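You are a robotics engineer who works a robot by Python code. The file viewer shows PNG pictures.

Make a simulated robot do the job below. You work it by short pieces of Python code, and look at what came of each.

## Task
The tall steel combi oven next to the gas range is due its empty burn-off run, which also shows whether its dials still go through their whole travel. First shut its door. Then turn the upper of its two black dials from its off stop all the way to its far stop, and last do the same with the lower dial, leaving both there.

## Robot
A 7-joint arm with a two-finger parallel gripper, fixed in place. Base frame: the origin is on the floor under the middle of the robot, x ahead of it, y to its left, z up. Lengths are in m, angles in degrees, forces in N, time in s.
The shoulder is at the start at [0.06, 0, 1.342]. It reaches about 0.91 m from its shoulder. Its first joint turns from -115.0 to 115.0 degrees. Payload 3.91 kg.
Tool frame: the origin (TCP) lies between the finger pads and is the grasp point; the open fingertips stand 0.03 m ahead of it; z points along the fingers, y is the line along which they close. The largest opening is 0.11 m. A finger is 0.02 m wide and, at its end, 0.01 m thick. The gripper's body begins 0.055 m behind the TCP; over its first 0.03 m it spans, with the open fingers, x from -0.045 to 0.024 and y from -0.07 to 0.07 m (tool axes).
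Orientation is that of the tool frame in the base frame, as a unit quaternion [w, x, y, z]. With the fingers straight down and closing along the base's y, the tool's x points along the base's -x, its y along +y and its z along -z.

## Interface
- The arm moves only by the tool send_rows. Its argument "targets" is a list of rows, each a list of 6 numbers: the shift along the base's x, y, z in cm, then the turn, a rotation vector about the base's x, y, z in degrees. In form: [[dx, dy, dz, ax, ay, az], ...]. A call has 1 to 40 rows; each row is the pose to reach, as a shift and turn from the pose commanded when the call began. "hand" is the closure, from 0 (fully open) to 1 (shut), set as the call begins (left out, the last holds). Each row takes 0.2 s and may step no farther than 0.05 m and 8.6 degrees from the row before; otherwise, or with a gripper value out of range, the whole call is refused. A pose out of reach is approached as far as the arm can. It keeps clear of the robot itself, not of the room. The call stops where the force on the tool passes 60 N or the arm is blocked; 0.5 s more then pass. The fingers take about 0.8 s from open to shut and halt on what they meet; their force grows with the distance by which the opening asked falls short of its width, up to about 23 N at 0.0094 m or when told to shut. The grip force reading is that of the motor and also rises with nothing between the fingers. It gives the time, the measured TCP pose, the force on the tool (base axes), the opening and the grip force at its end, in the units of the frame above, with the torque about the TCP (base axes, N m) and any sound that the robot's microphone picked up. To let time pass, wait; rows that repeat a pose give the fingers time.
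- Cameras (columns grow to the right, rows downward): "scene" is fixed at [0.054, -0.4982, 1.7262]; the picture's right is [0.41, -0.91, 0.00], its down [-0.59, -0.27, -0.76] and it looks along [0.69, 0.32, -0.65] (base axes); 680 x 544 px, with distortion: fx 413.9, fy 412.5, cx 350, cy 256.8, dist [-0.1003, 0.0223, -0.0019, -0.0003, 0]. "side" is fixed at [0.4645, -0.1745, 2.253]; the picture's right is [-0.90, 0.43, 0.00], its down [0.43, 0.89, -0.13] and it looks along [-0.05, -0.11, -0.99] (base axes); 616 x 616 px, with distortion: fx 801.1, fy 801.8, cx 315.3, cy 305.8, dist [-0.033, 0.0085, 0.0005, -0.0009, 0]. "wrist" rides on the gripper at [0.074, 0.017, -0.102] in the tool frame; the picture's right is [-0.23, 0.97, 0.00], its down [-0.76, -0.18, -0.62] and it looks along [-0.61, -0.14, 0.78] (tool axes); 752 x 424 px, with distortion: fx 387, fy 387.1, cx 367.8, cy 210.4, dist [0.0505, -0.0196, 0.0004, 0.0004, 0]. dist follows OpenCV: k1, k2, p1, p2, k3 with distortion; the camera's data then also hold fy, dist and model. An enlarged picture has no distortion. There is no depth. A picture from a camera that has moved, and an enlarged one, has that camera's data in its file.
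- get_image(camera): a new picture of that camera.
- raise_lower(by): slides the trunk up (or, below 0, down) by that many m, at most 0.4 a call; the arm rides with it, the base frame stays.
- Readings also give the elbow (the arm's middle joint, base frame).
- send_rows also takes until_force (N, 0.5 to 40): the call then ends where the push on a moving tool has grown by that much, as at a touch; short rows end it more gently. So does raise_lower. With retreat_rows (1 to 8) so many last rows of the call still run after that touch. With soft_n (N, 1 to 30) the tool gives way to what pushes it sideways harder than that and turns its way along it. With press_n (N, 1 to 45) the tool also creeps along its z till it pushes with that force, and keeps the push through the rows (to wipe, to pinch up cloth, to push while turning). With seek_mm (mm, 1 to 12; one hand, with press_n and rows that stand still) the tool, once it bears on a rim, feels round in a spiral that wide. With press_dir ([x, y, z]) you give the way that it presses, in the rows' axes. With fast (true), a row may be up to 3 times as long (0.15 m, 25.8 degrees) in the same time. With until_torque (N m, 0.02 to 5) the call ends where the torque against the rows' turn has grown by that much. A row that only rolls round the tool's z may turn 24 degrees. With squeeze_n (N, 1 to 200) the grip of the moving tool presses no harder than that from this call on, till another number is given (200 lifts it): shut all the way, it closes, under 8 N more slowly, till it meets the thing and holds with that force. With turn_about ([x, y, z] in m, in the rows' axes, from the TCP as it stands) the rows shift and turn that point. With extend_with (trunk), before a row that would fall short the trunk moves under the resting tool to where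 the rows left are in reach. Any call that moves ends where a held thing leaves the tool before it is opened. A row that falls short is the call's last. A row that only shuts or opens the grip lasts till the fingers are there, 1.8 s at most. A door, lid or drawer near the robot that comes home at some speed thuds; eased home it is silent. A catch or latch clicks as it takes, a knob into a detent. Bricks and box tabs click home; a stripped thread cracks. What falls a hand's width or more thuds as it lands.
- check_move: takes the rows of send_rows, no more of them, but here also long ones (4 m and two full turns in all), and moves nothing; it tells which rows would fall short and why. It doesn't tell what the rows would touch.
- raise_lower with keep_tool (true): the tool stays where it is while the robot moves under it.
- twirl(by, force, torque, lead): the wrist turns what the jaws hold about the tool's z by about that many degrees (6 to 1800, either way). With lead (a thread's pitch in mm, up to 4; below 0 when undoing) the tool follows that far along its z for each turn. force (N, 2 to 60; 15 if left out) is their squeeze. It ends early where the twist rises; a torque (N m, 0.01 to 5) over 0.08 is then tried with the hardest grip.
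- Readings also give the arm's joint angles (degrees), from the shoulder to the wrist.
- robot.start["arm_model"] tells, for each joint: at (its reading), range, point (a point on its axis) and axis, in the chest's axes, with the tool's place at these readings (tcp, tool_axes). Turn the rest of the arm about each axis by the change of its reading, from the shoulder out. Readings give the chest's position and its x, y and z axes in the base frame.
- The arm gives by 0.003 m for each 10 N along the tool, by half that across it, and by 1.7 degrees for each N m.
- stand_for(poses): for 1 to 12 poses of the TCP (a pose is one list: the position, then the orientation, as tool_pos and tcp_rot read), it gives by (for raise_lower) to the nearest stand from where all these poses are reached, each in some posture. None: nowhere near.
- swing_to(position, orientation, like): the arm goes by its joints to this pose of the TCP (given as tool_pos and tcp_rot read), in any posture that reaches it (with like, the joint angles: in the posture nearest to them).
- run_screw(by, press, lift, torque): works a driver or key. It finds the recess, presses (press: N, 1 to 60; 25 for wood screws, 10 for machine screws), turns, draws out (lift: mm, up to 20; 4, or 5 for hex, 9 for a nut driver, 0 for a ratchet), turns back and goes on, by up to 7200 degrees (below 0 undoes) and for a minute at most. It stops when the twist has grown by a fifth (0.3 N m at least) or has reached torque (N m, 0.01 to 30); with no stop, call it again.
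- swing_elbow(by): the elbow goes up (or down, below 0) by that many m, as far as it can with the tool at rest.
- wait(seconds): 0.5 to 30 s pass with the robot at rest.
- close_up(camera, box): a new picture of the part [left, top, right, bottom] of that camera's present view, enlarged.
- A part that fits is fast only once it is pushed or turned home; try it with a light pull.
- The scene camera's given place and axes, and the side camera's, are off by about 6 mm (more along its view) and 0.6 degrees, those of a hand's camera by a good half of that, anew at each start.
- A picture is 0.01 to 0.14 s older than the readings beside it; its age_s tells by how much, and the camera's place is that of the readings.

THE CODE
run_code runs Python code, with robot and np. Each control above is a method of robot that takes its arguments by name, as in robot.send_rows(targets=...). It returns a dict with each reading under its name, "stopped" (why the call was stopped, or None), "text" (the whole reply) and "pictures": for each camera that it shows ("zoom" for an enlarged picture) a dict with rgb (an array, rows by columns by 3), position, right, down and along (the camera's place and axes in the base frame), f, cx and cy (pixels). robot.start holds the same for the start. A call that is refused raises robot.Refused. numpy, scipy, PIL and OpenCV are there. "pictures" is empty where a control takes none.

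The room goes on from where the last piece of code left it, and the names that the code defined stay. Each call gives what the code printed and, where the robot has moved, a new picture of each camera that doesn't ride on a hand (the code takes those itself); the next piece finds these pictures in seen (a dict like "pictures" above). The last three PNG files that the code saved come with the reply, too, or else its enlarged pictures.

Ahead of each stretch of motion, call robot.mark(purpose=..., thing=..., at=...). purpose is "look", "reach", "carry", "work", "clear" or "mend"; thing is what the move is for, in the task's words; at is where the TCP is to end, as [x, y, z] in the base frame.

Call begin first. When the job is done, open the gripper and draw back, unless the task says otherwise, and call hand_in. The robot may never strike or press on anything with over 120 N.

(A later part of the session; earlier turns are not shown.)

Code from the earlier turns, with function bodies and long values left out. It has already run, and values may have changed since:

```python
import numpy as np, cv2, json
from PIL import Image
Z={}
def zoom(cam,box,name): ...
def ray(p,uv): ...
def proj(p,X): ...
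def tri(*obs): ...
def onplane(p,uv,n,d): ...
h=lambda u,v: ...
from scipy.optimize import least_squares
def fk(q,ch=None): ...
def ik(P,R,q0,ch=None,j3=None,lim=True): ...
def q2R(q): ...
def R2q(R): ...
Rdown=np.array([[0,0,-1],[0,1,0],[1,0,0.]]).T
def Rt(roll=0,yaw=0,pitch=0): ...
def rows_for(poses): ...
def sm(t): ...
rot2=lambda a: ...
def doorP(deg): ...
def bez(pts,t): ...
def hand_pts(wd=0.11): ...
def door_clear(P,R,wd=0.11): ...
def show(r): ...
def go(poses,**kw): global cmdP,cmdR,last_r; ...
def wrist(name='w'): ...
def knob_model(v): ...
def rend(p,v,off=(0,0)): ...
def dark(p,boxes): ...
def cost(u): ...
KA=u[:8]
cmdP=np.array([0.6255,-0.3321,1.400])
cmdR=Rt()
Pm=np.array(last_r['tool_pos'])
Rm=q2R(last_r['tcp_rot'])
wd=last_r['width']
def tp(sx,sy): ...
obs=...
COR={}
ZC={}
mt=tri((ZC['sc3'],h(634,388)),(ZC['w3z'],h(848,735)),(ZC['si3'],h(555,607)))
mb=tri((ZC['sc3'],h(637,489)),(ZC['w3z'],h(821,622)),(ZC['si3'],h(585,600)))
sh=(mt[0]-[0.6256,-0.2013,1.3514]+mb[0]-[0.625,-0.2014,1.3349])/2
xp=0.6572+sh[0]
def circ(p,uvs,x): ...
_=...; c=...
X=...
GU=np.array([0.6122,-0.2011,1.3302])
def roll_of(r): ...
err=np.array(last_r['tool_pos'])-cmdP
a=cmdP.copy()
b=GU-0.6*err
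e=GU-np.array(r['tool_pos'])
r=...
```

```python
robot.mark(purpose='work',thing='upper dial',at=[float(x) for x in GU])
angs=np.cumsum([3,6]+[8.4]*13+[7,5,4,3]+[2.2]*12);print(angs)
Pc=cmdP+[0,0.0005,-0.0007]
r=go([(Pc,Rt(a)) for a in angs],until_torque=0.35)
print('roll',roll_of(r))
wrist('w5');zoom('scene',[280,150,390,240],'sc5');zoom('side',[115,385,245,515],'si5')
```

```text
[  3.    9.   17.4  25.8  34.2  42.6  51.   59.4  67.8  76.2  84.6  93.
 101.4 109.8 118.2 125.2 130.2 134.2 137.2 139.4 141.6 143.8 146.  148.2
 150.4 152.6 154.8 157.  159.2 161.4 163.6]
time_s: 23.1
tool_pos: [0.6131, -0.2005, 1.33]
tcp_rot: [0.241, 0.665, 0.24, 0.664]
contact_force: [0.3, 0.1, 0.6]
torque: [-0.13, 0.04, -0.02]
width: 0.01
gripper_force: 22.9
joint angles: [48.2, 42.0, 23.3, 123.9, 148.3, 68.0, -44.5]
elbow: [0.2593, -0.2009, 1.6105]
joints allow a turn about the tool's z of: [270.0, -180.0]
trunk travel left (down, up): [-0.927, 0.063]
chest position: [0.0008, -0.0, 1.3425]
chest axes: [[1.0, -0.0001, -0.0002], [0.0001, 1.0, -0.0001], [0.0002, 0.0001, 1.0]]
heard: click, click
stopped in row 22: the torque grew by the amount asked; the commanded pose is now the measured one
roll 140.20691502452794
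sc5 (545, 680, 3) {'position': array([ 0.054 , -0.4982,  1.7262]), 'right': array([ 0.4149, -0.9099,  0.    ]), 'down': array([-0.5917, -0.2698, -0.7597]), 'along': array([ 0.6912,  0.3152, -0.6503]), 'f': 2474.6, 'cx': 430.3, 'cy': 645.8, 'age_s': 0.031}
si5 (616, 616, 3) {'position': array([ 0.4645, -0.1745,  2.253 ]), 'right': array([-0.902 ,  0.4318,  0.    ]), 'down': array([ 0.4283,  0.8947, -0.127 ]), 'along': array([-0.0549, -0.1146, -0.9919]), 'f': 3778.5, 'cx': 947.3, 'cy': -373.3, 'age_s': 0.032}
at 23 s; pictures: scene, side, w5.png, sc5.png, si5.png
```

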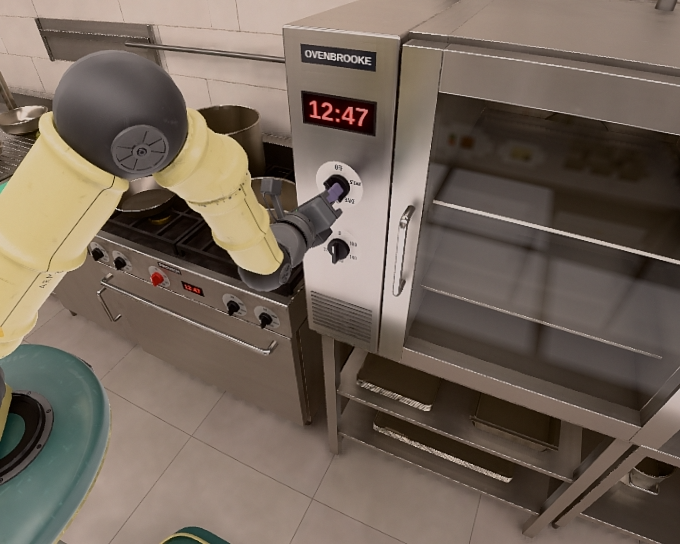

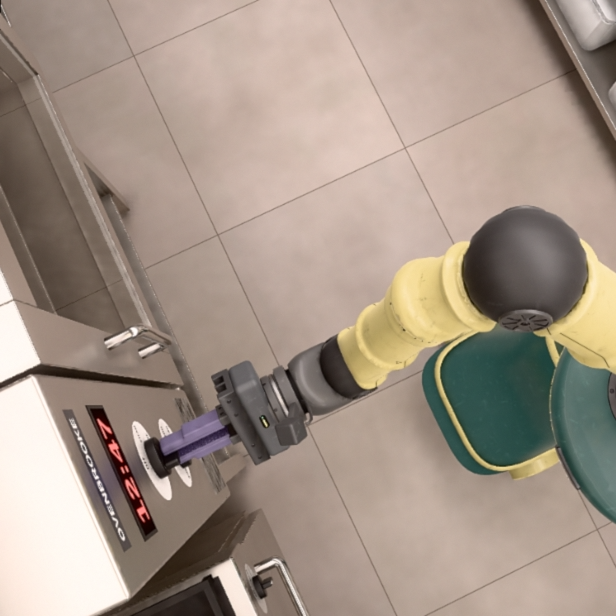

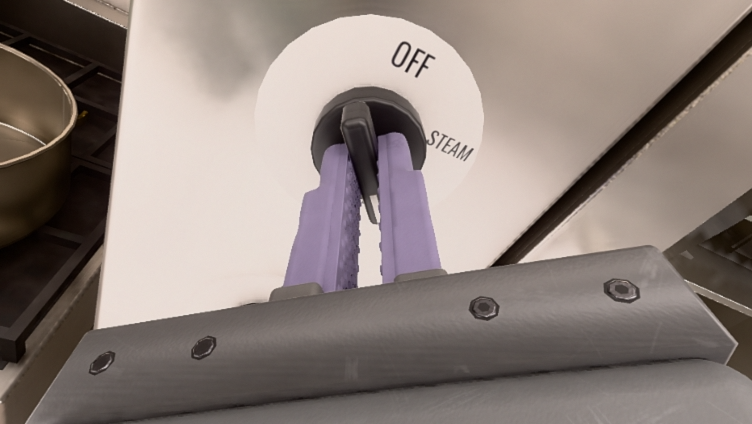

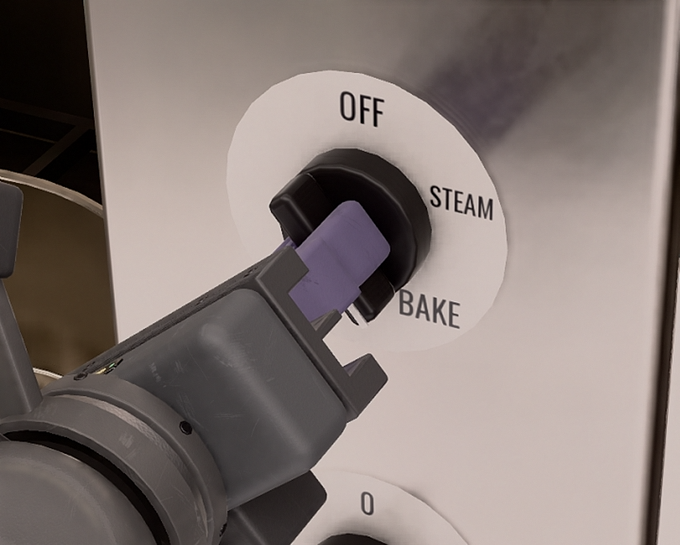

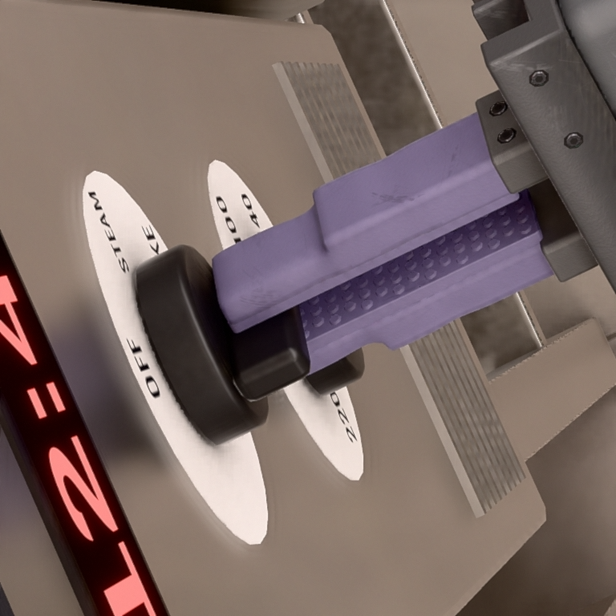

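```python
GL=np.array([0.6125,-0.2005,1.182])
pc=dict(Z['sc_d']);pc['position']=pc['position']+COR['sc3']
for nm,uv in(('0',(317,349)),('100',(374,395)),('140',(373,451)),('180',(319,464)),('220',(265,418))):
    X=onplane(pc,uv,[1,0,0],xp-.001);print(nm,X,np.degrees(np.arctan2(-(X[1]-GL[1]),X[2]-GL[2]))%360)
PL=np.array([0.580,-0.2005,1.182])
N=23;path=[(cmdP.copy(),cmdR.copy())]
dr=np.array([0,0,0,3,6]+[8.4]*14+[6.5,4.5,2.6,0]);rl=140.2-np.cumsum(dr);print(rl[-1],len(rl))
for i in range(1,N+1):
    t=i/N;u=.75*t+.25*sm(t)
    path.append((bez([cmdP,[0.525,-0.2005,1.335],[0.545,-0.2005,1.182],PL],u),Rt(rl[i-1])))
for (P,R),a in zip(path[1:],rl):print(P,round(a,1))
print(robot.check_move(targets=rows_for(path+[(GL,Rt())]+[(GL,Rt(a)) for a in(60,120,180,240,290)]))['text'])
```

```text
0 [ 0.6585 -0.2002  1.2172] 359.57594036650386
100 [ 0.6585 -0.231   1.1985] 61.62612233028769
140 [ 0.6585 -0.2306  1.162 ] 123.54004526366775
180 [ 0.6585 -0.2     1.1422] 180.70289901596303
220 [ 0.6585 -0.1694  1.1627] 238.14082571520203
-2.842170943040401e-14 23
[ 0.6045 -0.2005  1.33  ] 140.2
[ 0.596  -0.2005  1.3288] 140.2
[ 0.5879 -0.2005  1.3264] 140.2
[ 0.5804 -0.2005  1.3226] 137.2
[ 0.5734 -0.2005  1.3174] 131.2
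[ 0.5673 -0.2005  1.3109] 122.8
[ 0.5621 -0.2005  1.3032] 114.4
[ 0.5578 -0.2005  1.2944] 106.0
[ 0.5545 -0.2005  1.2847] 97.6
[ 0.5521 -0.2005  1.2742] 89.2
[ 0.5507 -0.2005  1.2634] 80.8
[ 0.5503 -0.2005  1.2524] 72.4
[ 0.5506 -0.2005  1.2414] 64.0
[ 0.5518 -0.2005  1.2309] 55.6
[ 0.5536 -0.2005  1.2209] 47.2
[ 0.556  -0.2005  1.2118] 38.8
[ 0.5588 -0.2005  1.2038] 30.4
[ 0.5621 -0.2005  1.1969] 22.0
[ 0.5655 -0.2005  1.1913] 13.6
[ 0.5692 -0.2005  1.1871] 7.1
[ 0.5728 -0.2005  1.1842] 2.6
[ 0.5765 -0.2005  1.1825] -0.0
[ 0.58   -0.2005  1.182 ] -0.0
every row is in reach
at 23 s; pictures: scene, side
```

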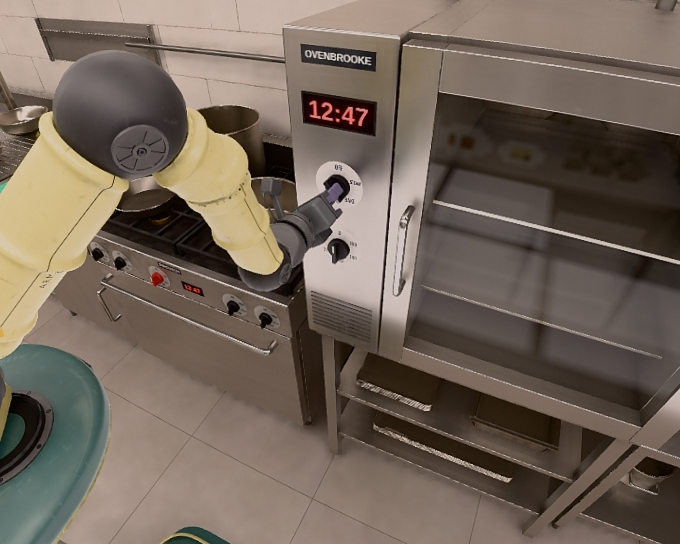

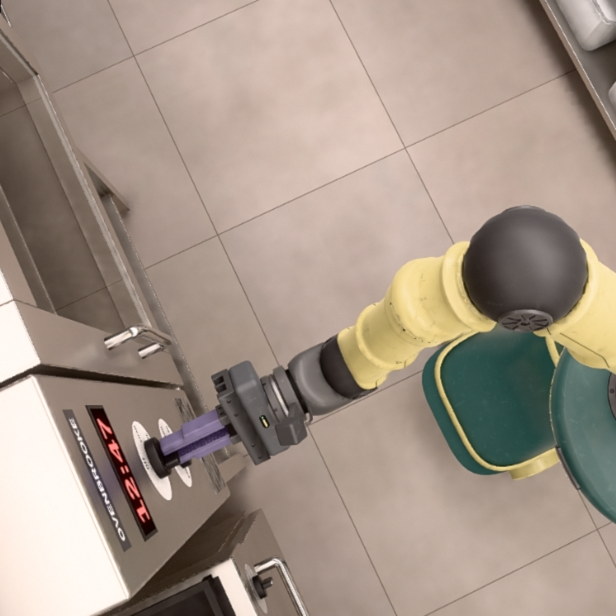

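```python
path=[(cmdP.copy(),cmdR.copy())]
for i in range(1,N+1):
    t=i/N;u=.85*t+.15*sm(t)
    path.append((bez([cmdP,[0.535,-0.2005,1.337],[0.565,-0.2005,1.182],PL],u),Rt(rl[i-1])))
robot.mark(purpose='reach',thing='lower dial',at=[float(x) for x in GL])
r=go(path,hand=0.66);print('roll',roll_of(r))
wrist('w6');zoom('wrist',[250,0,490,210],'w6z');zoom('scene',[280,150,400,300],'sc6');zoom('side',[115,385,245,515],'si6')
```

```text
time_s: 28.3
tool_pos: [0.5785, -0.1998, 1.1826]
tcp_rot: [0.706, 0.001, 0.708, -0.003]
contact_force: [0.4, -0.7, -0.6]
torque: [-0.03, 0.02, -0.01]
width: 0.0367
gripper_force: 0.0
joint angles: [18.7, 62.9, -16.2, 123.3, 154.4, 100.9, -169.5]
elbow: [0.4, -0.1264, 1.4875]
joints allow a turn about the tool's z of: [360.0, -20.0]
trunk travel left (down, up): [-0.927, 0.063]
chest position: [0.0009, 0.0001, 1.3422]
chest axes: [[1.0, 0.0, -0.0002], [0.0, 1.0, -0.0001], [0.0002, 0.0001, 1.0]]
roll -0.16254078244126136
w6z (421, 752, 3) {'position': array([ 0.4763, -0.1837,  1.1082]), 'right': array([0.005 , 0.9743, 0.2248]), 'down': array([-0.6228, -0.1728,  0.763 ]), 'along': array([ 0.7823, -0.1438,  0.606 ]), 'f': 784.8, 'cx': 371.6, 'cy': 421.3, 'age_s': 0.024}
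sc6 (545, 680, 3) {'position': array([ 0.054 , -0.4982,  1.7262]), 'right': array([ 0.4149, -0.9099,  0.    ]), 'down': array([-0.5917, -0.2698, -0.7597]), 'along': array([ 0.6912,  0.3152, -0.6503]), 'f': 1488.8, 'cx': 376.1, 'cy': 388.5, 'age_s': 0.033}
si6 (616, 616, 3) {'position': array([ 0.4645, -0.1745,  2.253 ]), 'right': array([-0.902 ,  0.4318,  0.    ]), 'down': array([ 0.4283,  0.8947, -0.127 ]), 'along': array([-0.0549, -0.1146, -0.9919]), 'f': 3778.5, 'cx': 947.3, 'cy': -373.3, 'age_s': 0.034}
at 28 s; pictures: scene, side, w6z.png, sc6.png, si6.png
```

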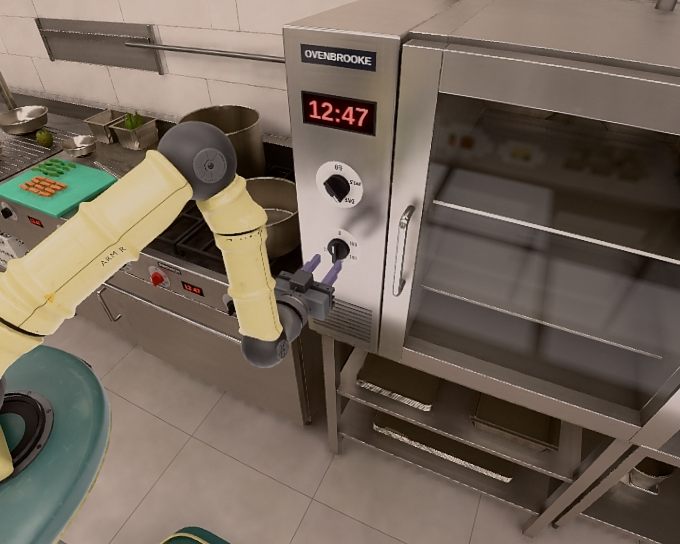

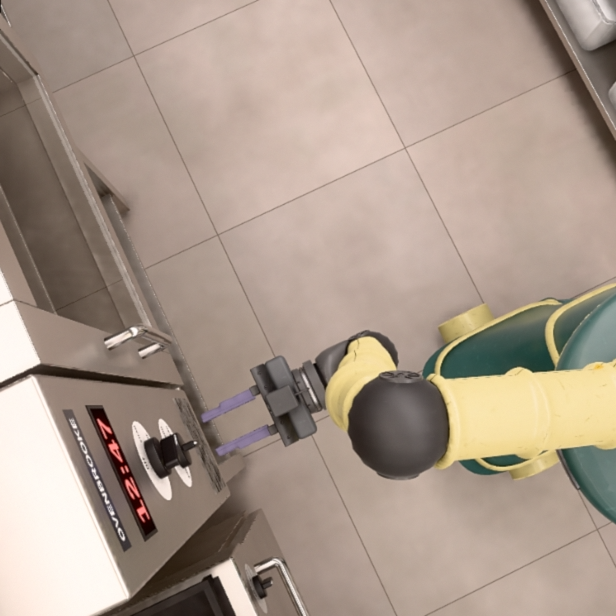

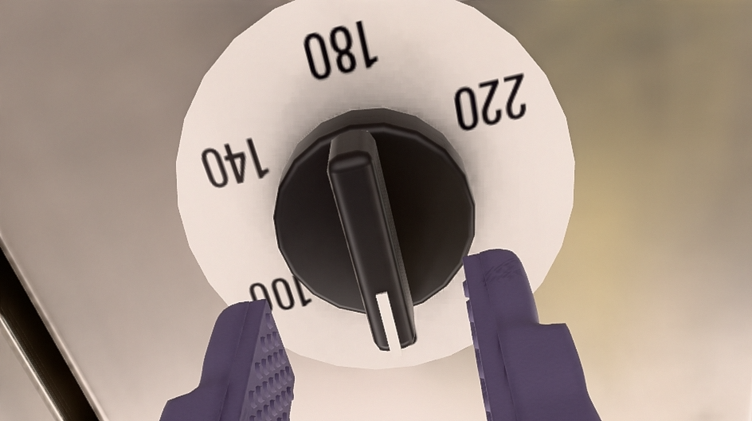

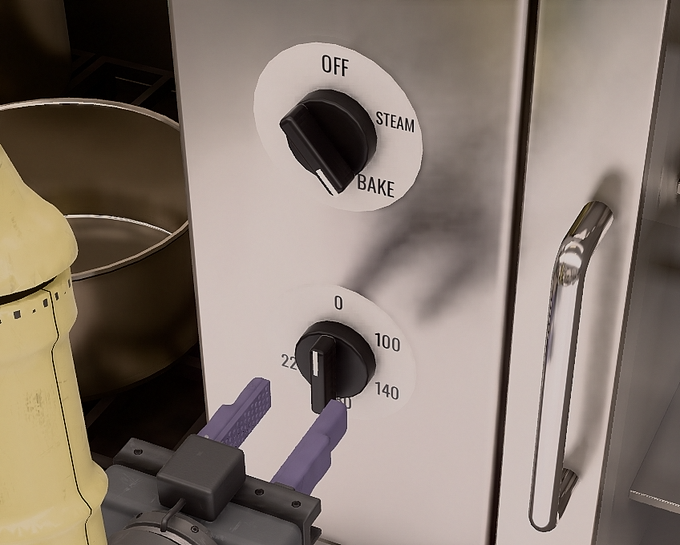

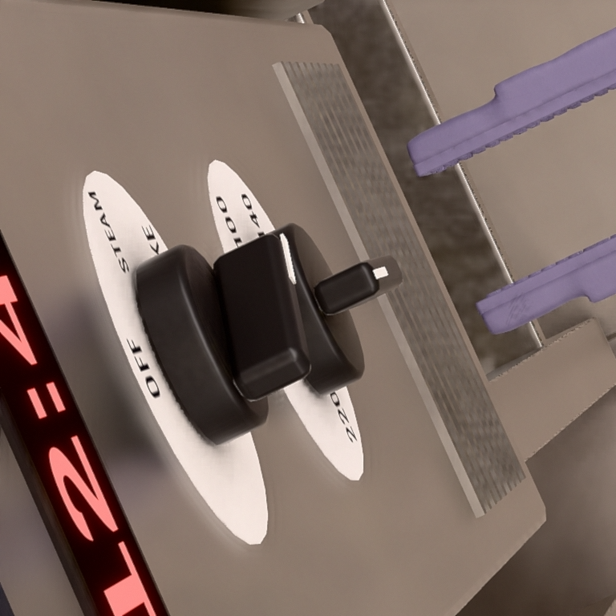

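```python
pw=dict(Z['w6z']);pw['position']=pw['position']+COR['w3z']
ps=dict(Z['si_d']);ps['position']=ps['position']+COR['si3']
print(tri((pc,(290,405)),(ps,(443,239)),(pw,(395,350))),tri((pc,(291,432)),(ps,(457,236)),(pw,(382,293))))
for x in(xp-.002,xp):print(x,circ(pw,[(176,174),(184,124),(205,76),(238,35),(282,5),(478,11),(522,44),(556,93),(574,160),(571,212),(383,368),(191,255)],x))
Pm=np.array(last_r['tool_pos']);Rm=q2R(last_r['tcp_rot']);wd=last_r['width']
print(proj(pw,[tp(1,-1),tp(1,1)]))
for nm,ob in {'si6':[((420,177),tp(-1,-1)),((476,303),tp(-1,1))],'sc6':[((269,380),tp(-1,1)),((271,404),tp(1,1)),((332,400),tp(-1,-1))]}.items():
    for uv,X in ob:
        o,v=ray(Z[nm],uv);print(nm,((X-o)-v*((X-o)@v))*1000)
```

```text
(array([ 0.6279, -0.2012,  1.2035]), [0.0013, 0.0009, 0.0009]) (array([ 0.6269, -0.2011,  1.1876]), [0.0007, 0.0006, 0.0005])
0.6574677170780512 (array([-0.2012,  1.1803,  0.0474]), np.float64(0.0004653185272880944))
0.6594677170780512 (array([-0.2014,  1.1811,  0.0479]), np.float64(0.0004704997816553855))
[[273.6289 298.1581]
 [474.5963 255.9868]]
si6 [3.8007 2.2208 0.4037]
si6 [3.6238 2.4127 0.4598]
sc6 [ 2.2704 -0.1827  2.2282]
sc6 [ 1.8847 -0.0826  1.8304]
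sc6 [2.3422 0.6961 2.7678]
at 28 s; pictures: none, as the robot has not moved
```

```python
GL=np.array([0.6126,-0.2007,1.1808])
robot.mark(purpose='reach',thing='lower dial',at=[float(x) for x in GL])
a=cmdP.copy();b=GL+[0.0002,-0.0003,0]
r=go([(a+(b-a)*np.array([t,min(1,1.5*t),min(1,1.5*t)]),Rt()) for t in(.25,.6,.88,1)])
e=GL-np.array(r['tool_pos']);print('miss',e)
if r['stopped'] is None and np.linalg.norm(r['contact_force'])<5 and np.linalg.norm(e)<.0035:
    e[np.abs(e)<.0005]=0
    r=go([(cmdP+0.7*e,Rt())]*3,hand=1.0)
wrist('w7');zoom('side',[115,385,245,515],'si7')
print(robot.check_move(targets=[[0,0,0,a,0,0] for a in range(20,281,20)])['text'])
```

```text
time_s: 29.5
tool_pos: [0.6126, -0.2009, 1.1803]
tcp_rot: [0.707, 0.001, 0.708, -0.001]
contact_force: [0.1, 0.1, -0.2]
torque: [0.02, 0.0, 0.01]
width: 0.0367
gripper_force: 0.1
joint angles: [17.5, 63.2, -15.2, 117.7, 156.3, 95.5, -167.7]
elbow: [0.4047, -0.1169, 1.4854]
joints allow a turn about the tool's z of: [350.0, -10.0]
trunk travel left (down, up): [-0.927, 0.063]
chest position: [0.0008, -0.0, 1.3422]
chest axes: [[1.0, 0.0, -0.0001], [0.0, 1.0, -0.0001], [0.0001, 0.0001, 1.0]]
miss [0.     0.0002 0.0005]
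time_s: 30.7
tool_pos: [0.6125, -0.2007, 1.181]
tcp_rot: [0.706, 0.001, 0.708, 0.0]
contact_force: [-0.4, 3.5, 0.6]
mean force: [-0.33, 2.27, 0.18]
torque: [0.03, -0.03, 0.02]
width: 0.0097
gripper_force: 23.0
joint angles: [17.5, 63.3, -15.1, 117.7, 156.2, 95.6, -167.7]
elbow: [0.4028, -0.1198, 1.4839]
joints allow a turn about the tool's z of: [350.0, -20.0]
trunk travel left (down, up): [-0.927, 0.063]
chest position: [0.0011, 0.0003, 1.3422]
chest axes: [[1.0, 0.0001, -0.0004], [-0.0001, 1.0, -0.0003], [0.0004, 0.0003, 1.0]]
si7 (616, 616, 3) {'position': array([ 0.4645, -0.1745,  2.253 ]), 'right': array([-0.902 ,  0.4318,  0.    ]), 'down': array([ 0.4283,  0.8947, -0.127 ]), 'along': array([-0.0549, -0.1146, -0.9919]), 'f': 3778.5, 'cx': 947.3, 'cy': -373.3, 'age_s': 0.043}
every row is in reach
at 31 s; pictures: scene, side, w7.png, si7.png
```

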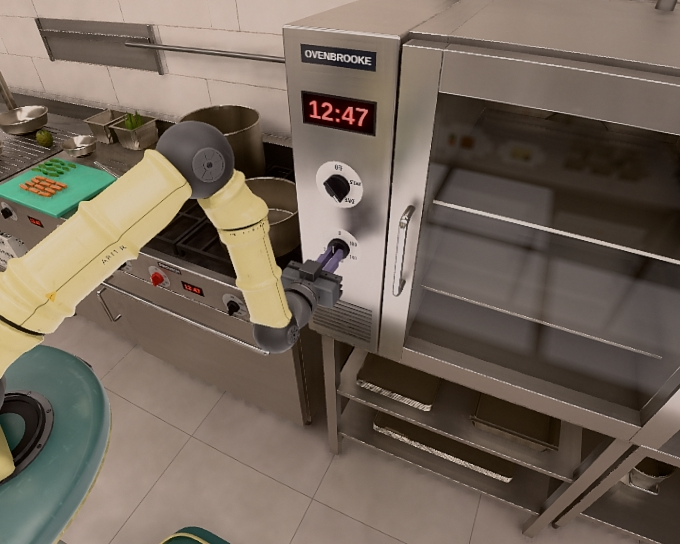

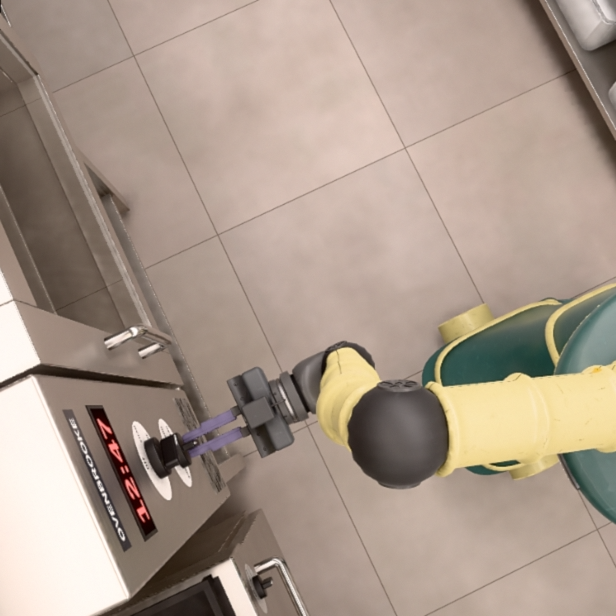

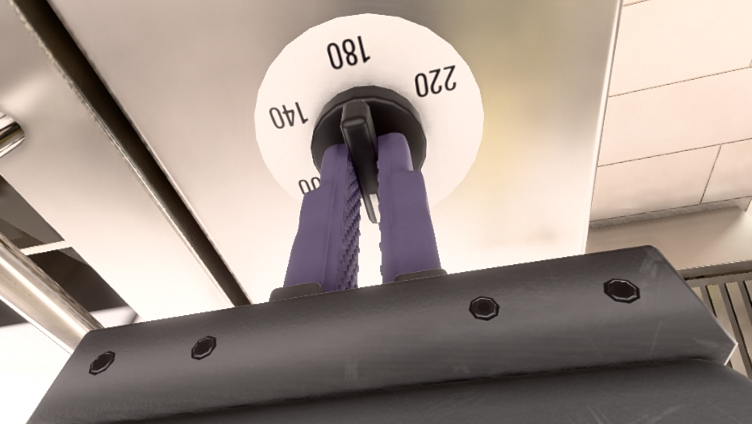

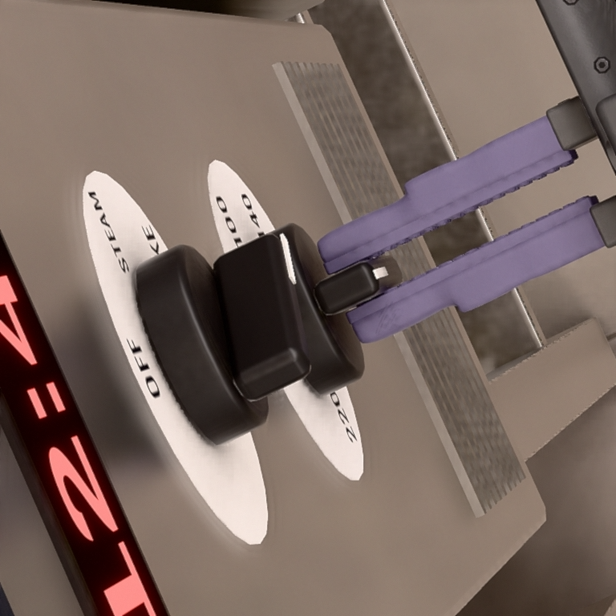

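```python
robot.mark(purpose='work',thing='lower dial',at=[float(x) for x in GL])
angs=np.cumsum([3,6]+[8.4]*25+[7,5,4,3]+[2.2]*9)
r=robot.send_rows(targets=[[0,0.03,0,float(a),0,0] for a in angs],until_torque=0.35);last_r=r;show(r)
if r['stopped'] is None:cmdP,cmdR=cmdP+[0,.0003,0],Rt(angs[-1])
else:cmdP,cmdR=np.array(r['tool_pos']),q2R(r['tcp_rot'])
print('roll',roll_of(r)%360)
wrist('w8');zoom('scene',[280,150,400,300],'sc8');zoom('side',[115,385,245,515],'si8')
```

```text
time_s: 37.9
tool_pos: [0.6119, -0.2007, 1.1801]
tcp_rot: [-0.355, 0.615, -0.352, 0.61]
contact_force: [-0.2, 2.8, -0.4]
torque: [-0.23, 0.02, -0.01]
width: 0.0097
gripper_force: 22.6
joint angles: [72.0, 83.2, 53.9, 117.5, 140.0, 55.5, 13.9]
elbow: [0.2084, -0.3582, 1.3675]
joints allow a turn about the tool's z of: [100.0, -260.0]
trunk travel left (down, up): [-0.927, 0.063]
chest position: [0.001, 0.0001, 1.3423]
chest axes: [[1.0, 0.0001, -0.0003], [-0.0001, 1.0, -0.0002], [0.0003, 0.0002, 1.0]]
heard: click, click, click, click
stopped in row 34: the torque grew by the amount asked; the commanded pose is now the measured one
roll 239.9822057027203
sc8 (545, 680, 3) {'position': array([ 0.054 , -0.4982,  1.7262]), 'right': array([ 0.4149, -0.9099,  0.    ]), 'down': array([-0.5917, -0.2698, -0.7597]), 'along': array([ 0.6912,  0.3152, -0.6503]), 'f': 1488.8, 'cx': 376.1, 'cy': 388.5, 'age_s': 0.048}
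si8 (616, 616, 3) {'position': array([ 0.4645, -0.1745,  2.253 ]), 'right': array([-0.902 ,  0.4318,  0.    ]), 'down': array([ 0.4283,  0.8947, -0.127 ]), 'along': array([-0.0549, -0.1146, -0.9919]), 'f': 3778.5, 'cx': 947.3, 'cy': -373.3, 'age_s': 0.049}
at 38 s; pictures: scene, side, w8.png, sc8.png, si8.png
```

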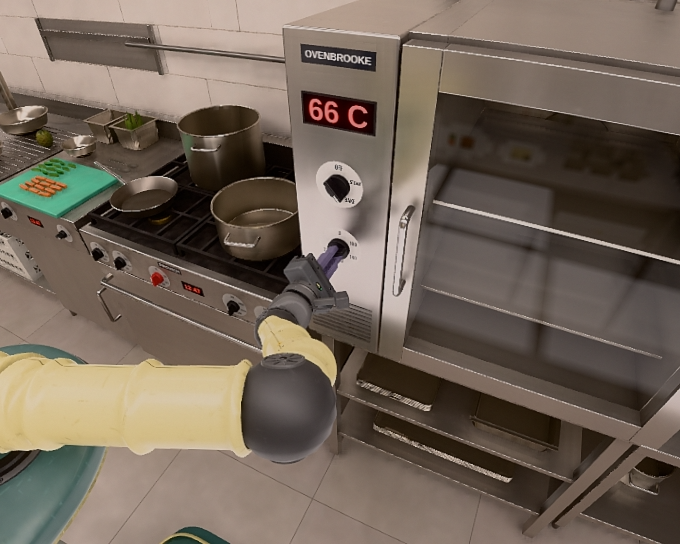

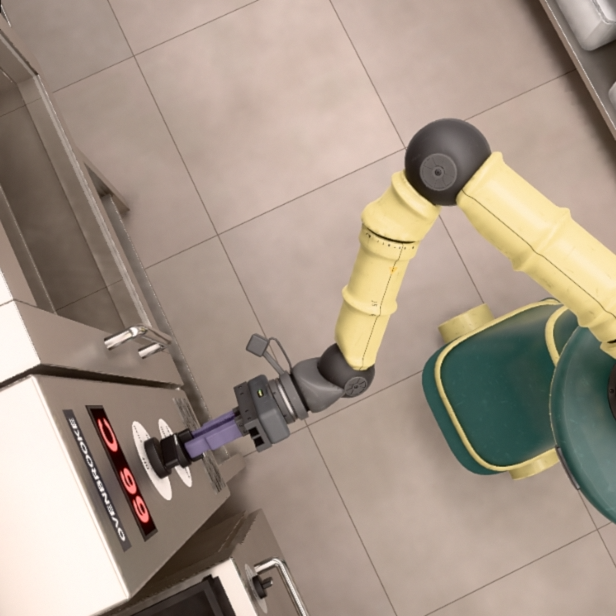

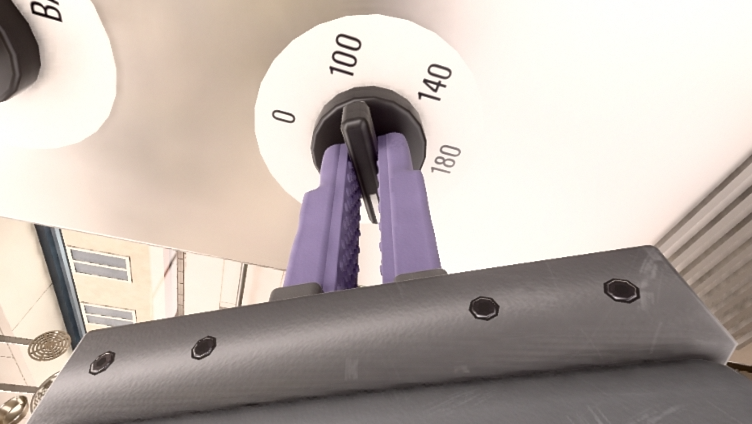

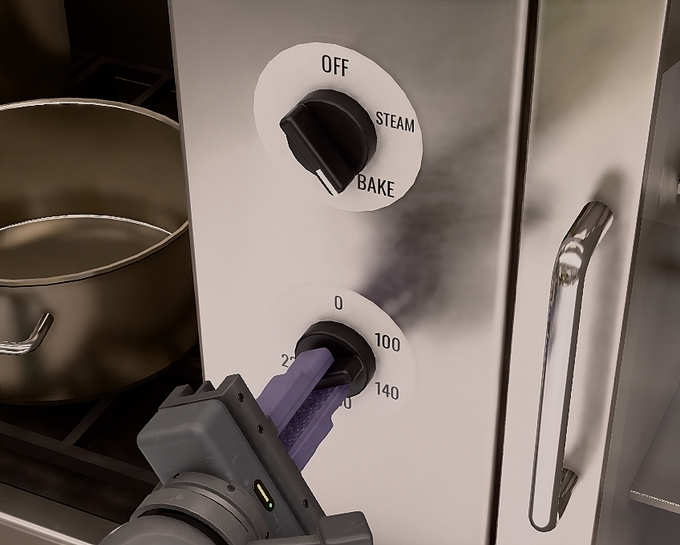

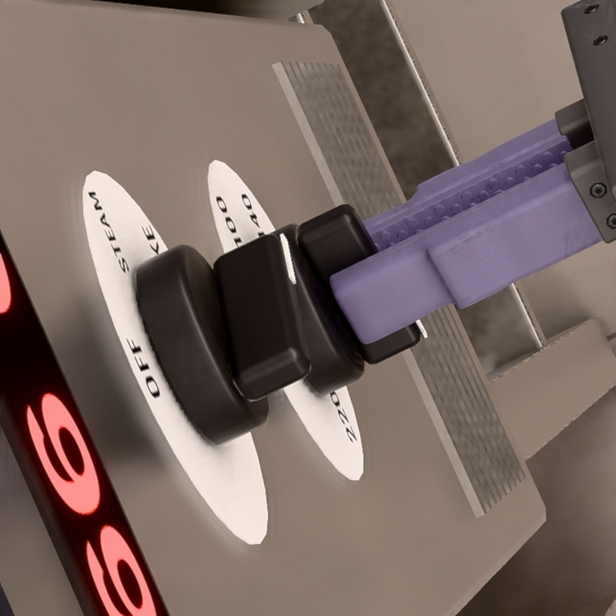

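```python
END=cmdP+[-0.115,-0.02,0.0]
path=[(cmdP.copy(),cmdR)]+[(bez([cmdP,cmdP+[-0.07,0,0],END],t),cmdR) for t in(.08,.24,.46,.68,.86,.96,1)]
print(robot.check_move(targets=rows_for(path))['text'])
robot.mark(purpose='clear',thing='lower dial',at=[float(x) for x in END])
r=go(path,hand=0.0)
wrist('w9');zoom('scene',[280,80,420,290],'sc9');zoom('scene',[380,0,680,200],'sc9d')
```

```text
every row is in reach
time_s: 40.5
tool_pos: [0.4973, -0.2193, 1.1804]
tcp_rot: [-0.356, 0.614, -0.355, 0.608]
contact_force: [-0.6, -0.5, 0.0]
torque: [0.0, -0.03, 0.05]
width: 0.1095
gripper_force: 0.1
joint angles: [87.1, 81.2, 48.6, 132.3, 129.8, 57.8, 13.9]
elbow: [0.1086, -0.3876, 1.3771]
joints allow a turn about the tool's z of: [130.0, -240.0]
trunk travel left (down, up): [-0.927, 0.063]
chest position: [-0.0006, 0.0007, 1.3419]
chest axes: [[1.0, 0.0001, 0.0], [-0.0001, 1.0, 0.0], [0.0, 0.0, 1.0]]
sc9 (545, 680, 3) {'position': array([ 0.054 , -0.4982,  1.7262]), 'right': array([ 0.4149, -0.9099,  0.    ]), 'down': array([-0.5917, -0.2698, -0.7597]), 'along': array([ 0.6912,  0.3152, -0.6503]), 'f': 1053.8, 'cx': 339.7, 'cy': 459.9, 'age_s': 0.024}
sc9d (545, 680, 3) {'position': array([ 0.054 , -0.4982,  1.7262]), 'right': array([ 0.4149, -0.9099,  0.    ]), 'down': array([-0.5917, -0.2698, -0.7597]), 'along': array([ 0.6912,  0.3152, -0.6503]), 'f': 848.5, 'cx': -61.7, 'cy': 619.4, 'age_s': 0.024}
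at 40 s; pictures: scene, side, w9.png, sc9.png, sc9d.png
```

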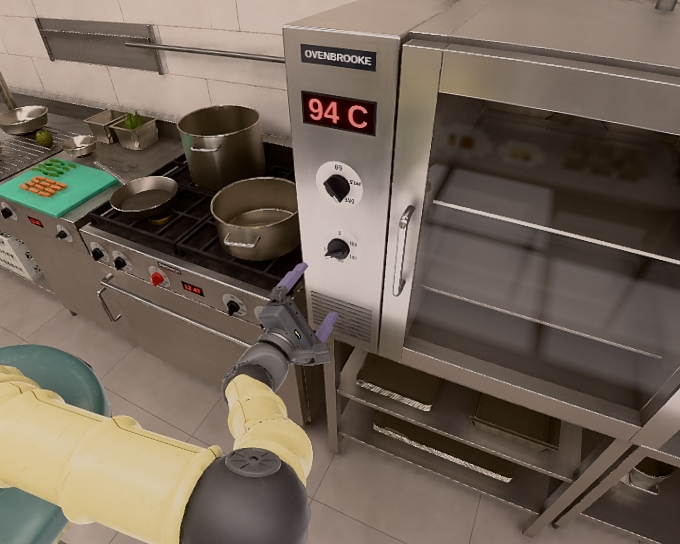

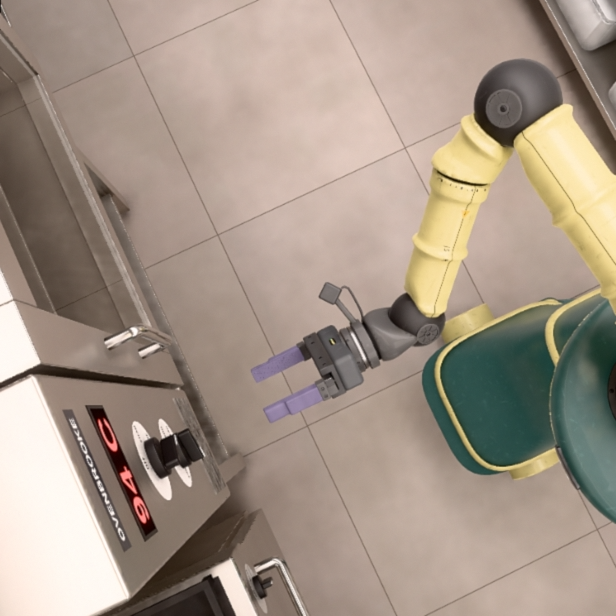

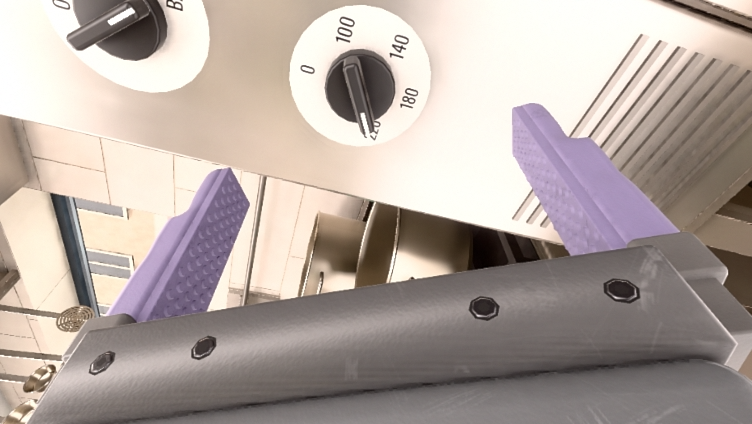

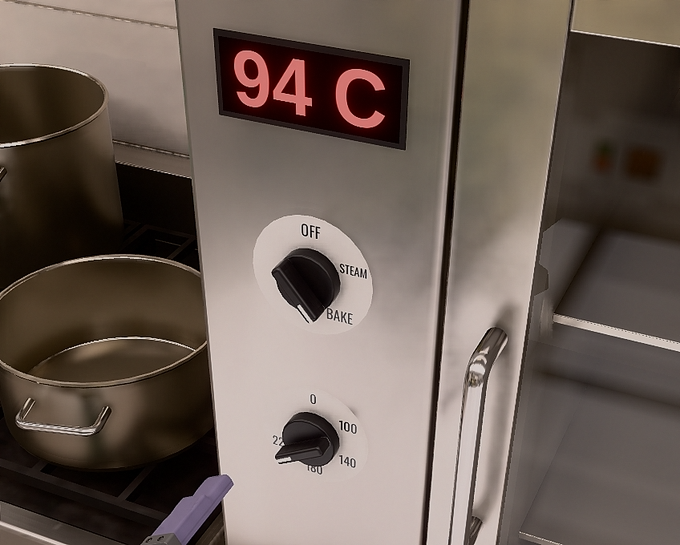

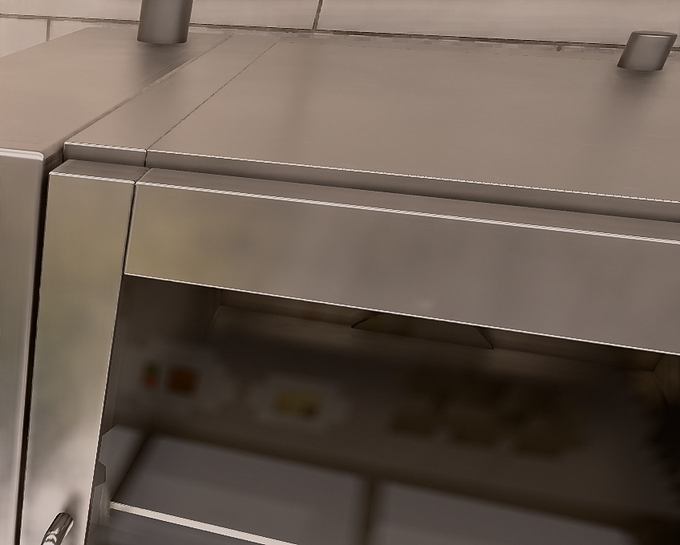

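Request:
hand_in()

```text
Handed in.
```

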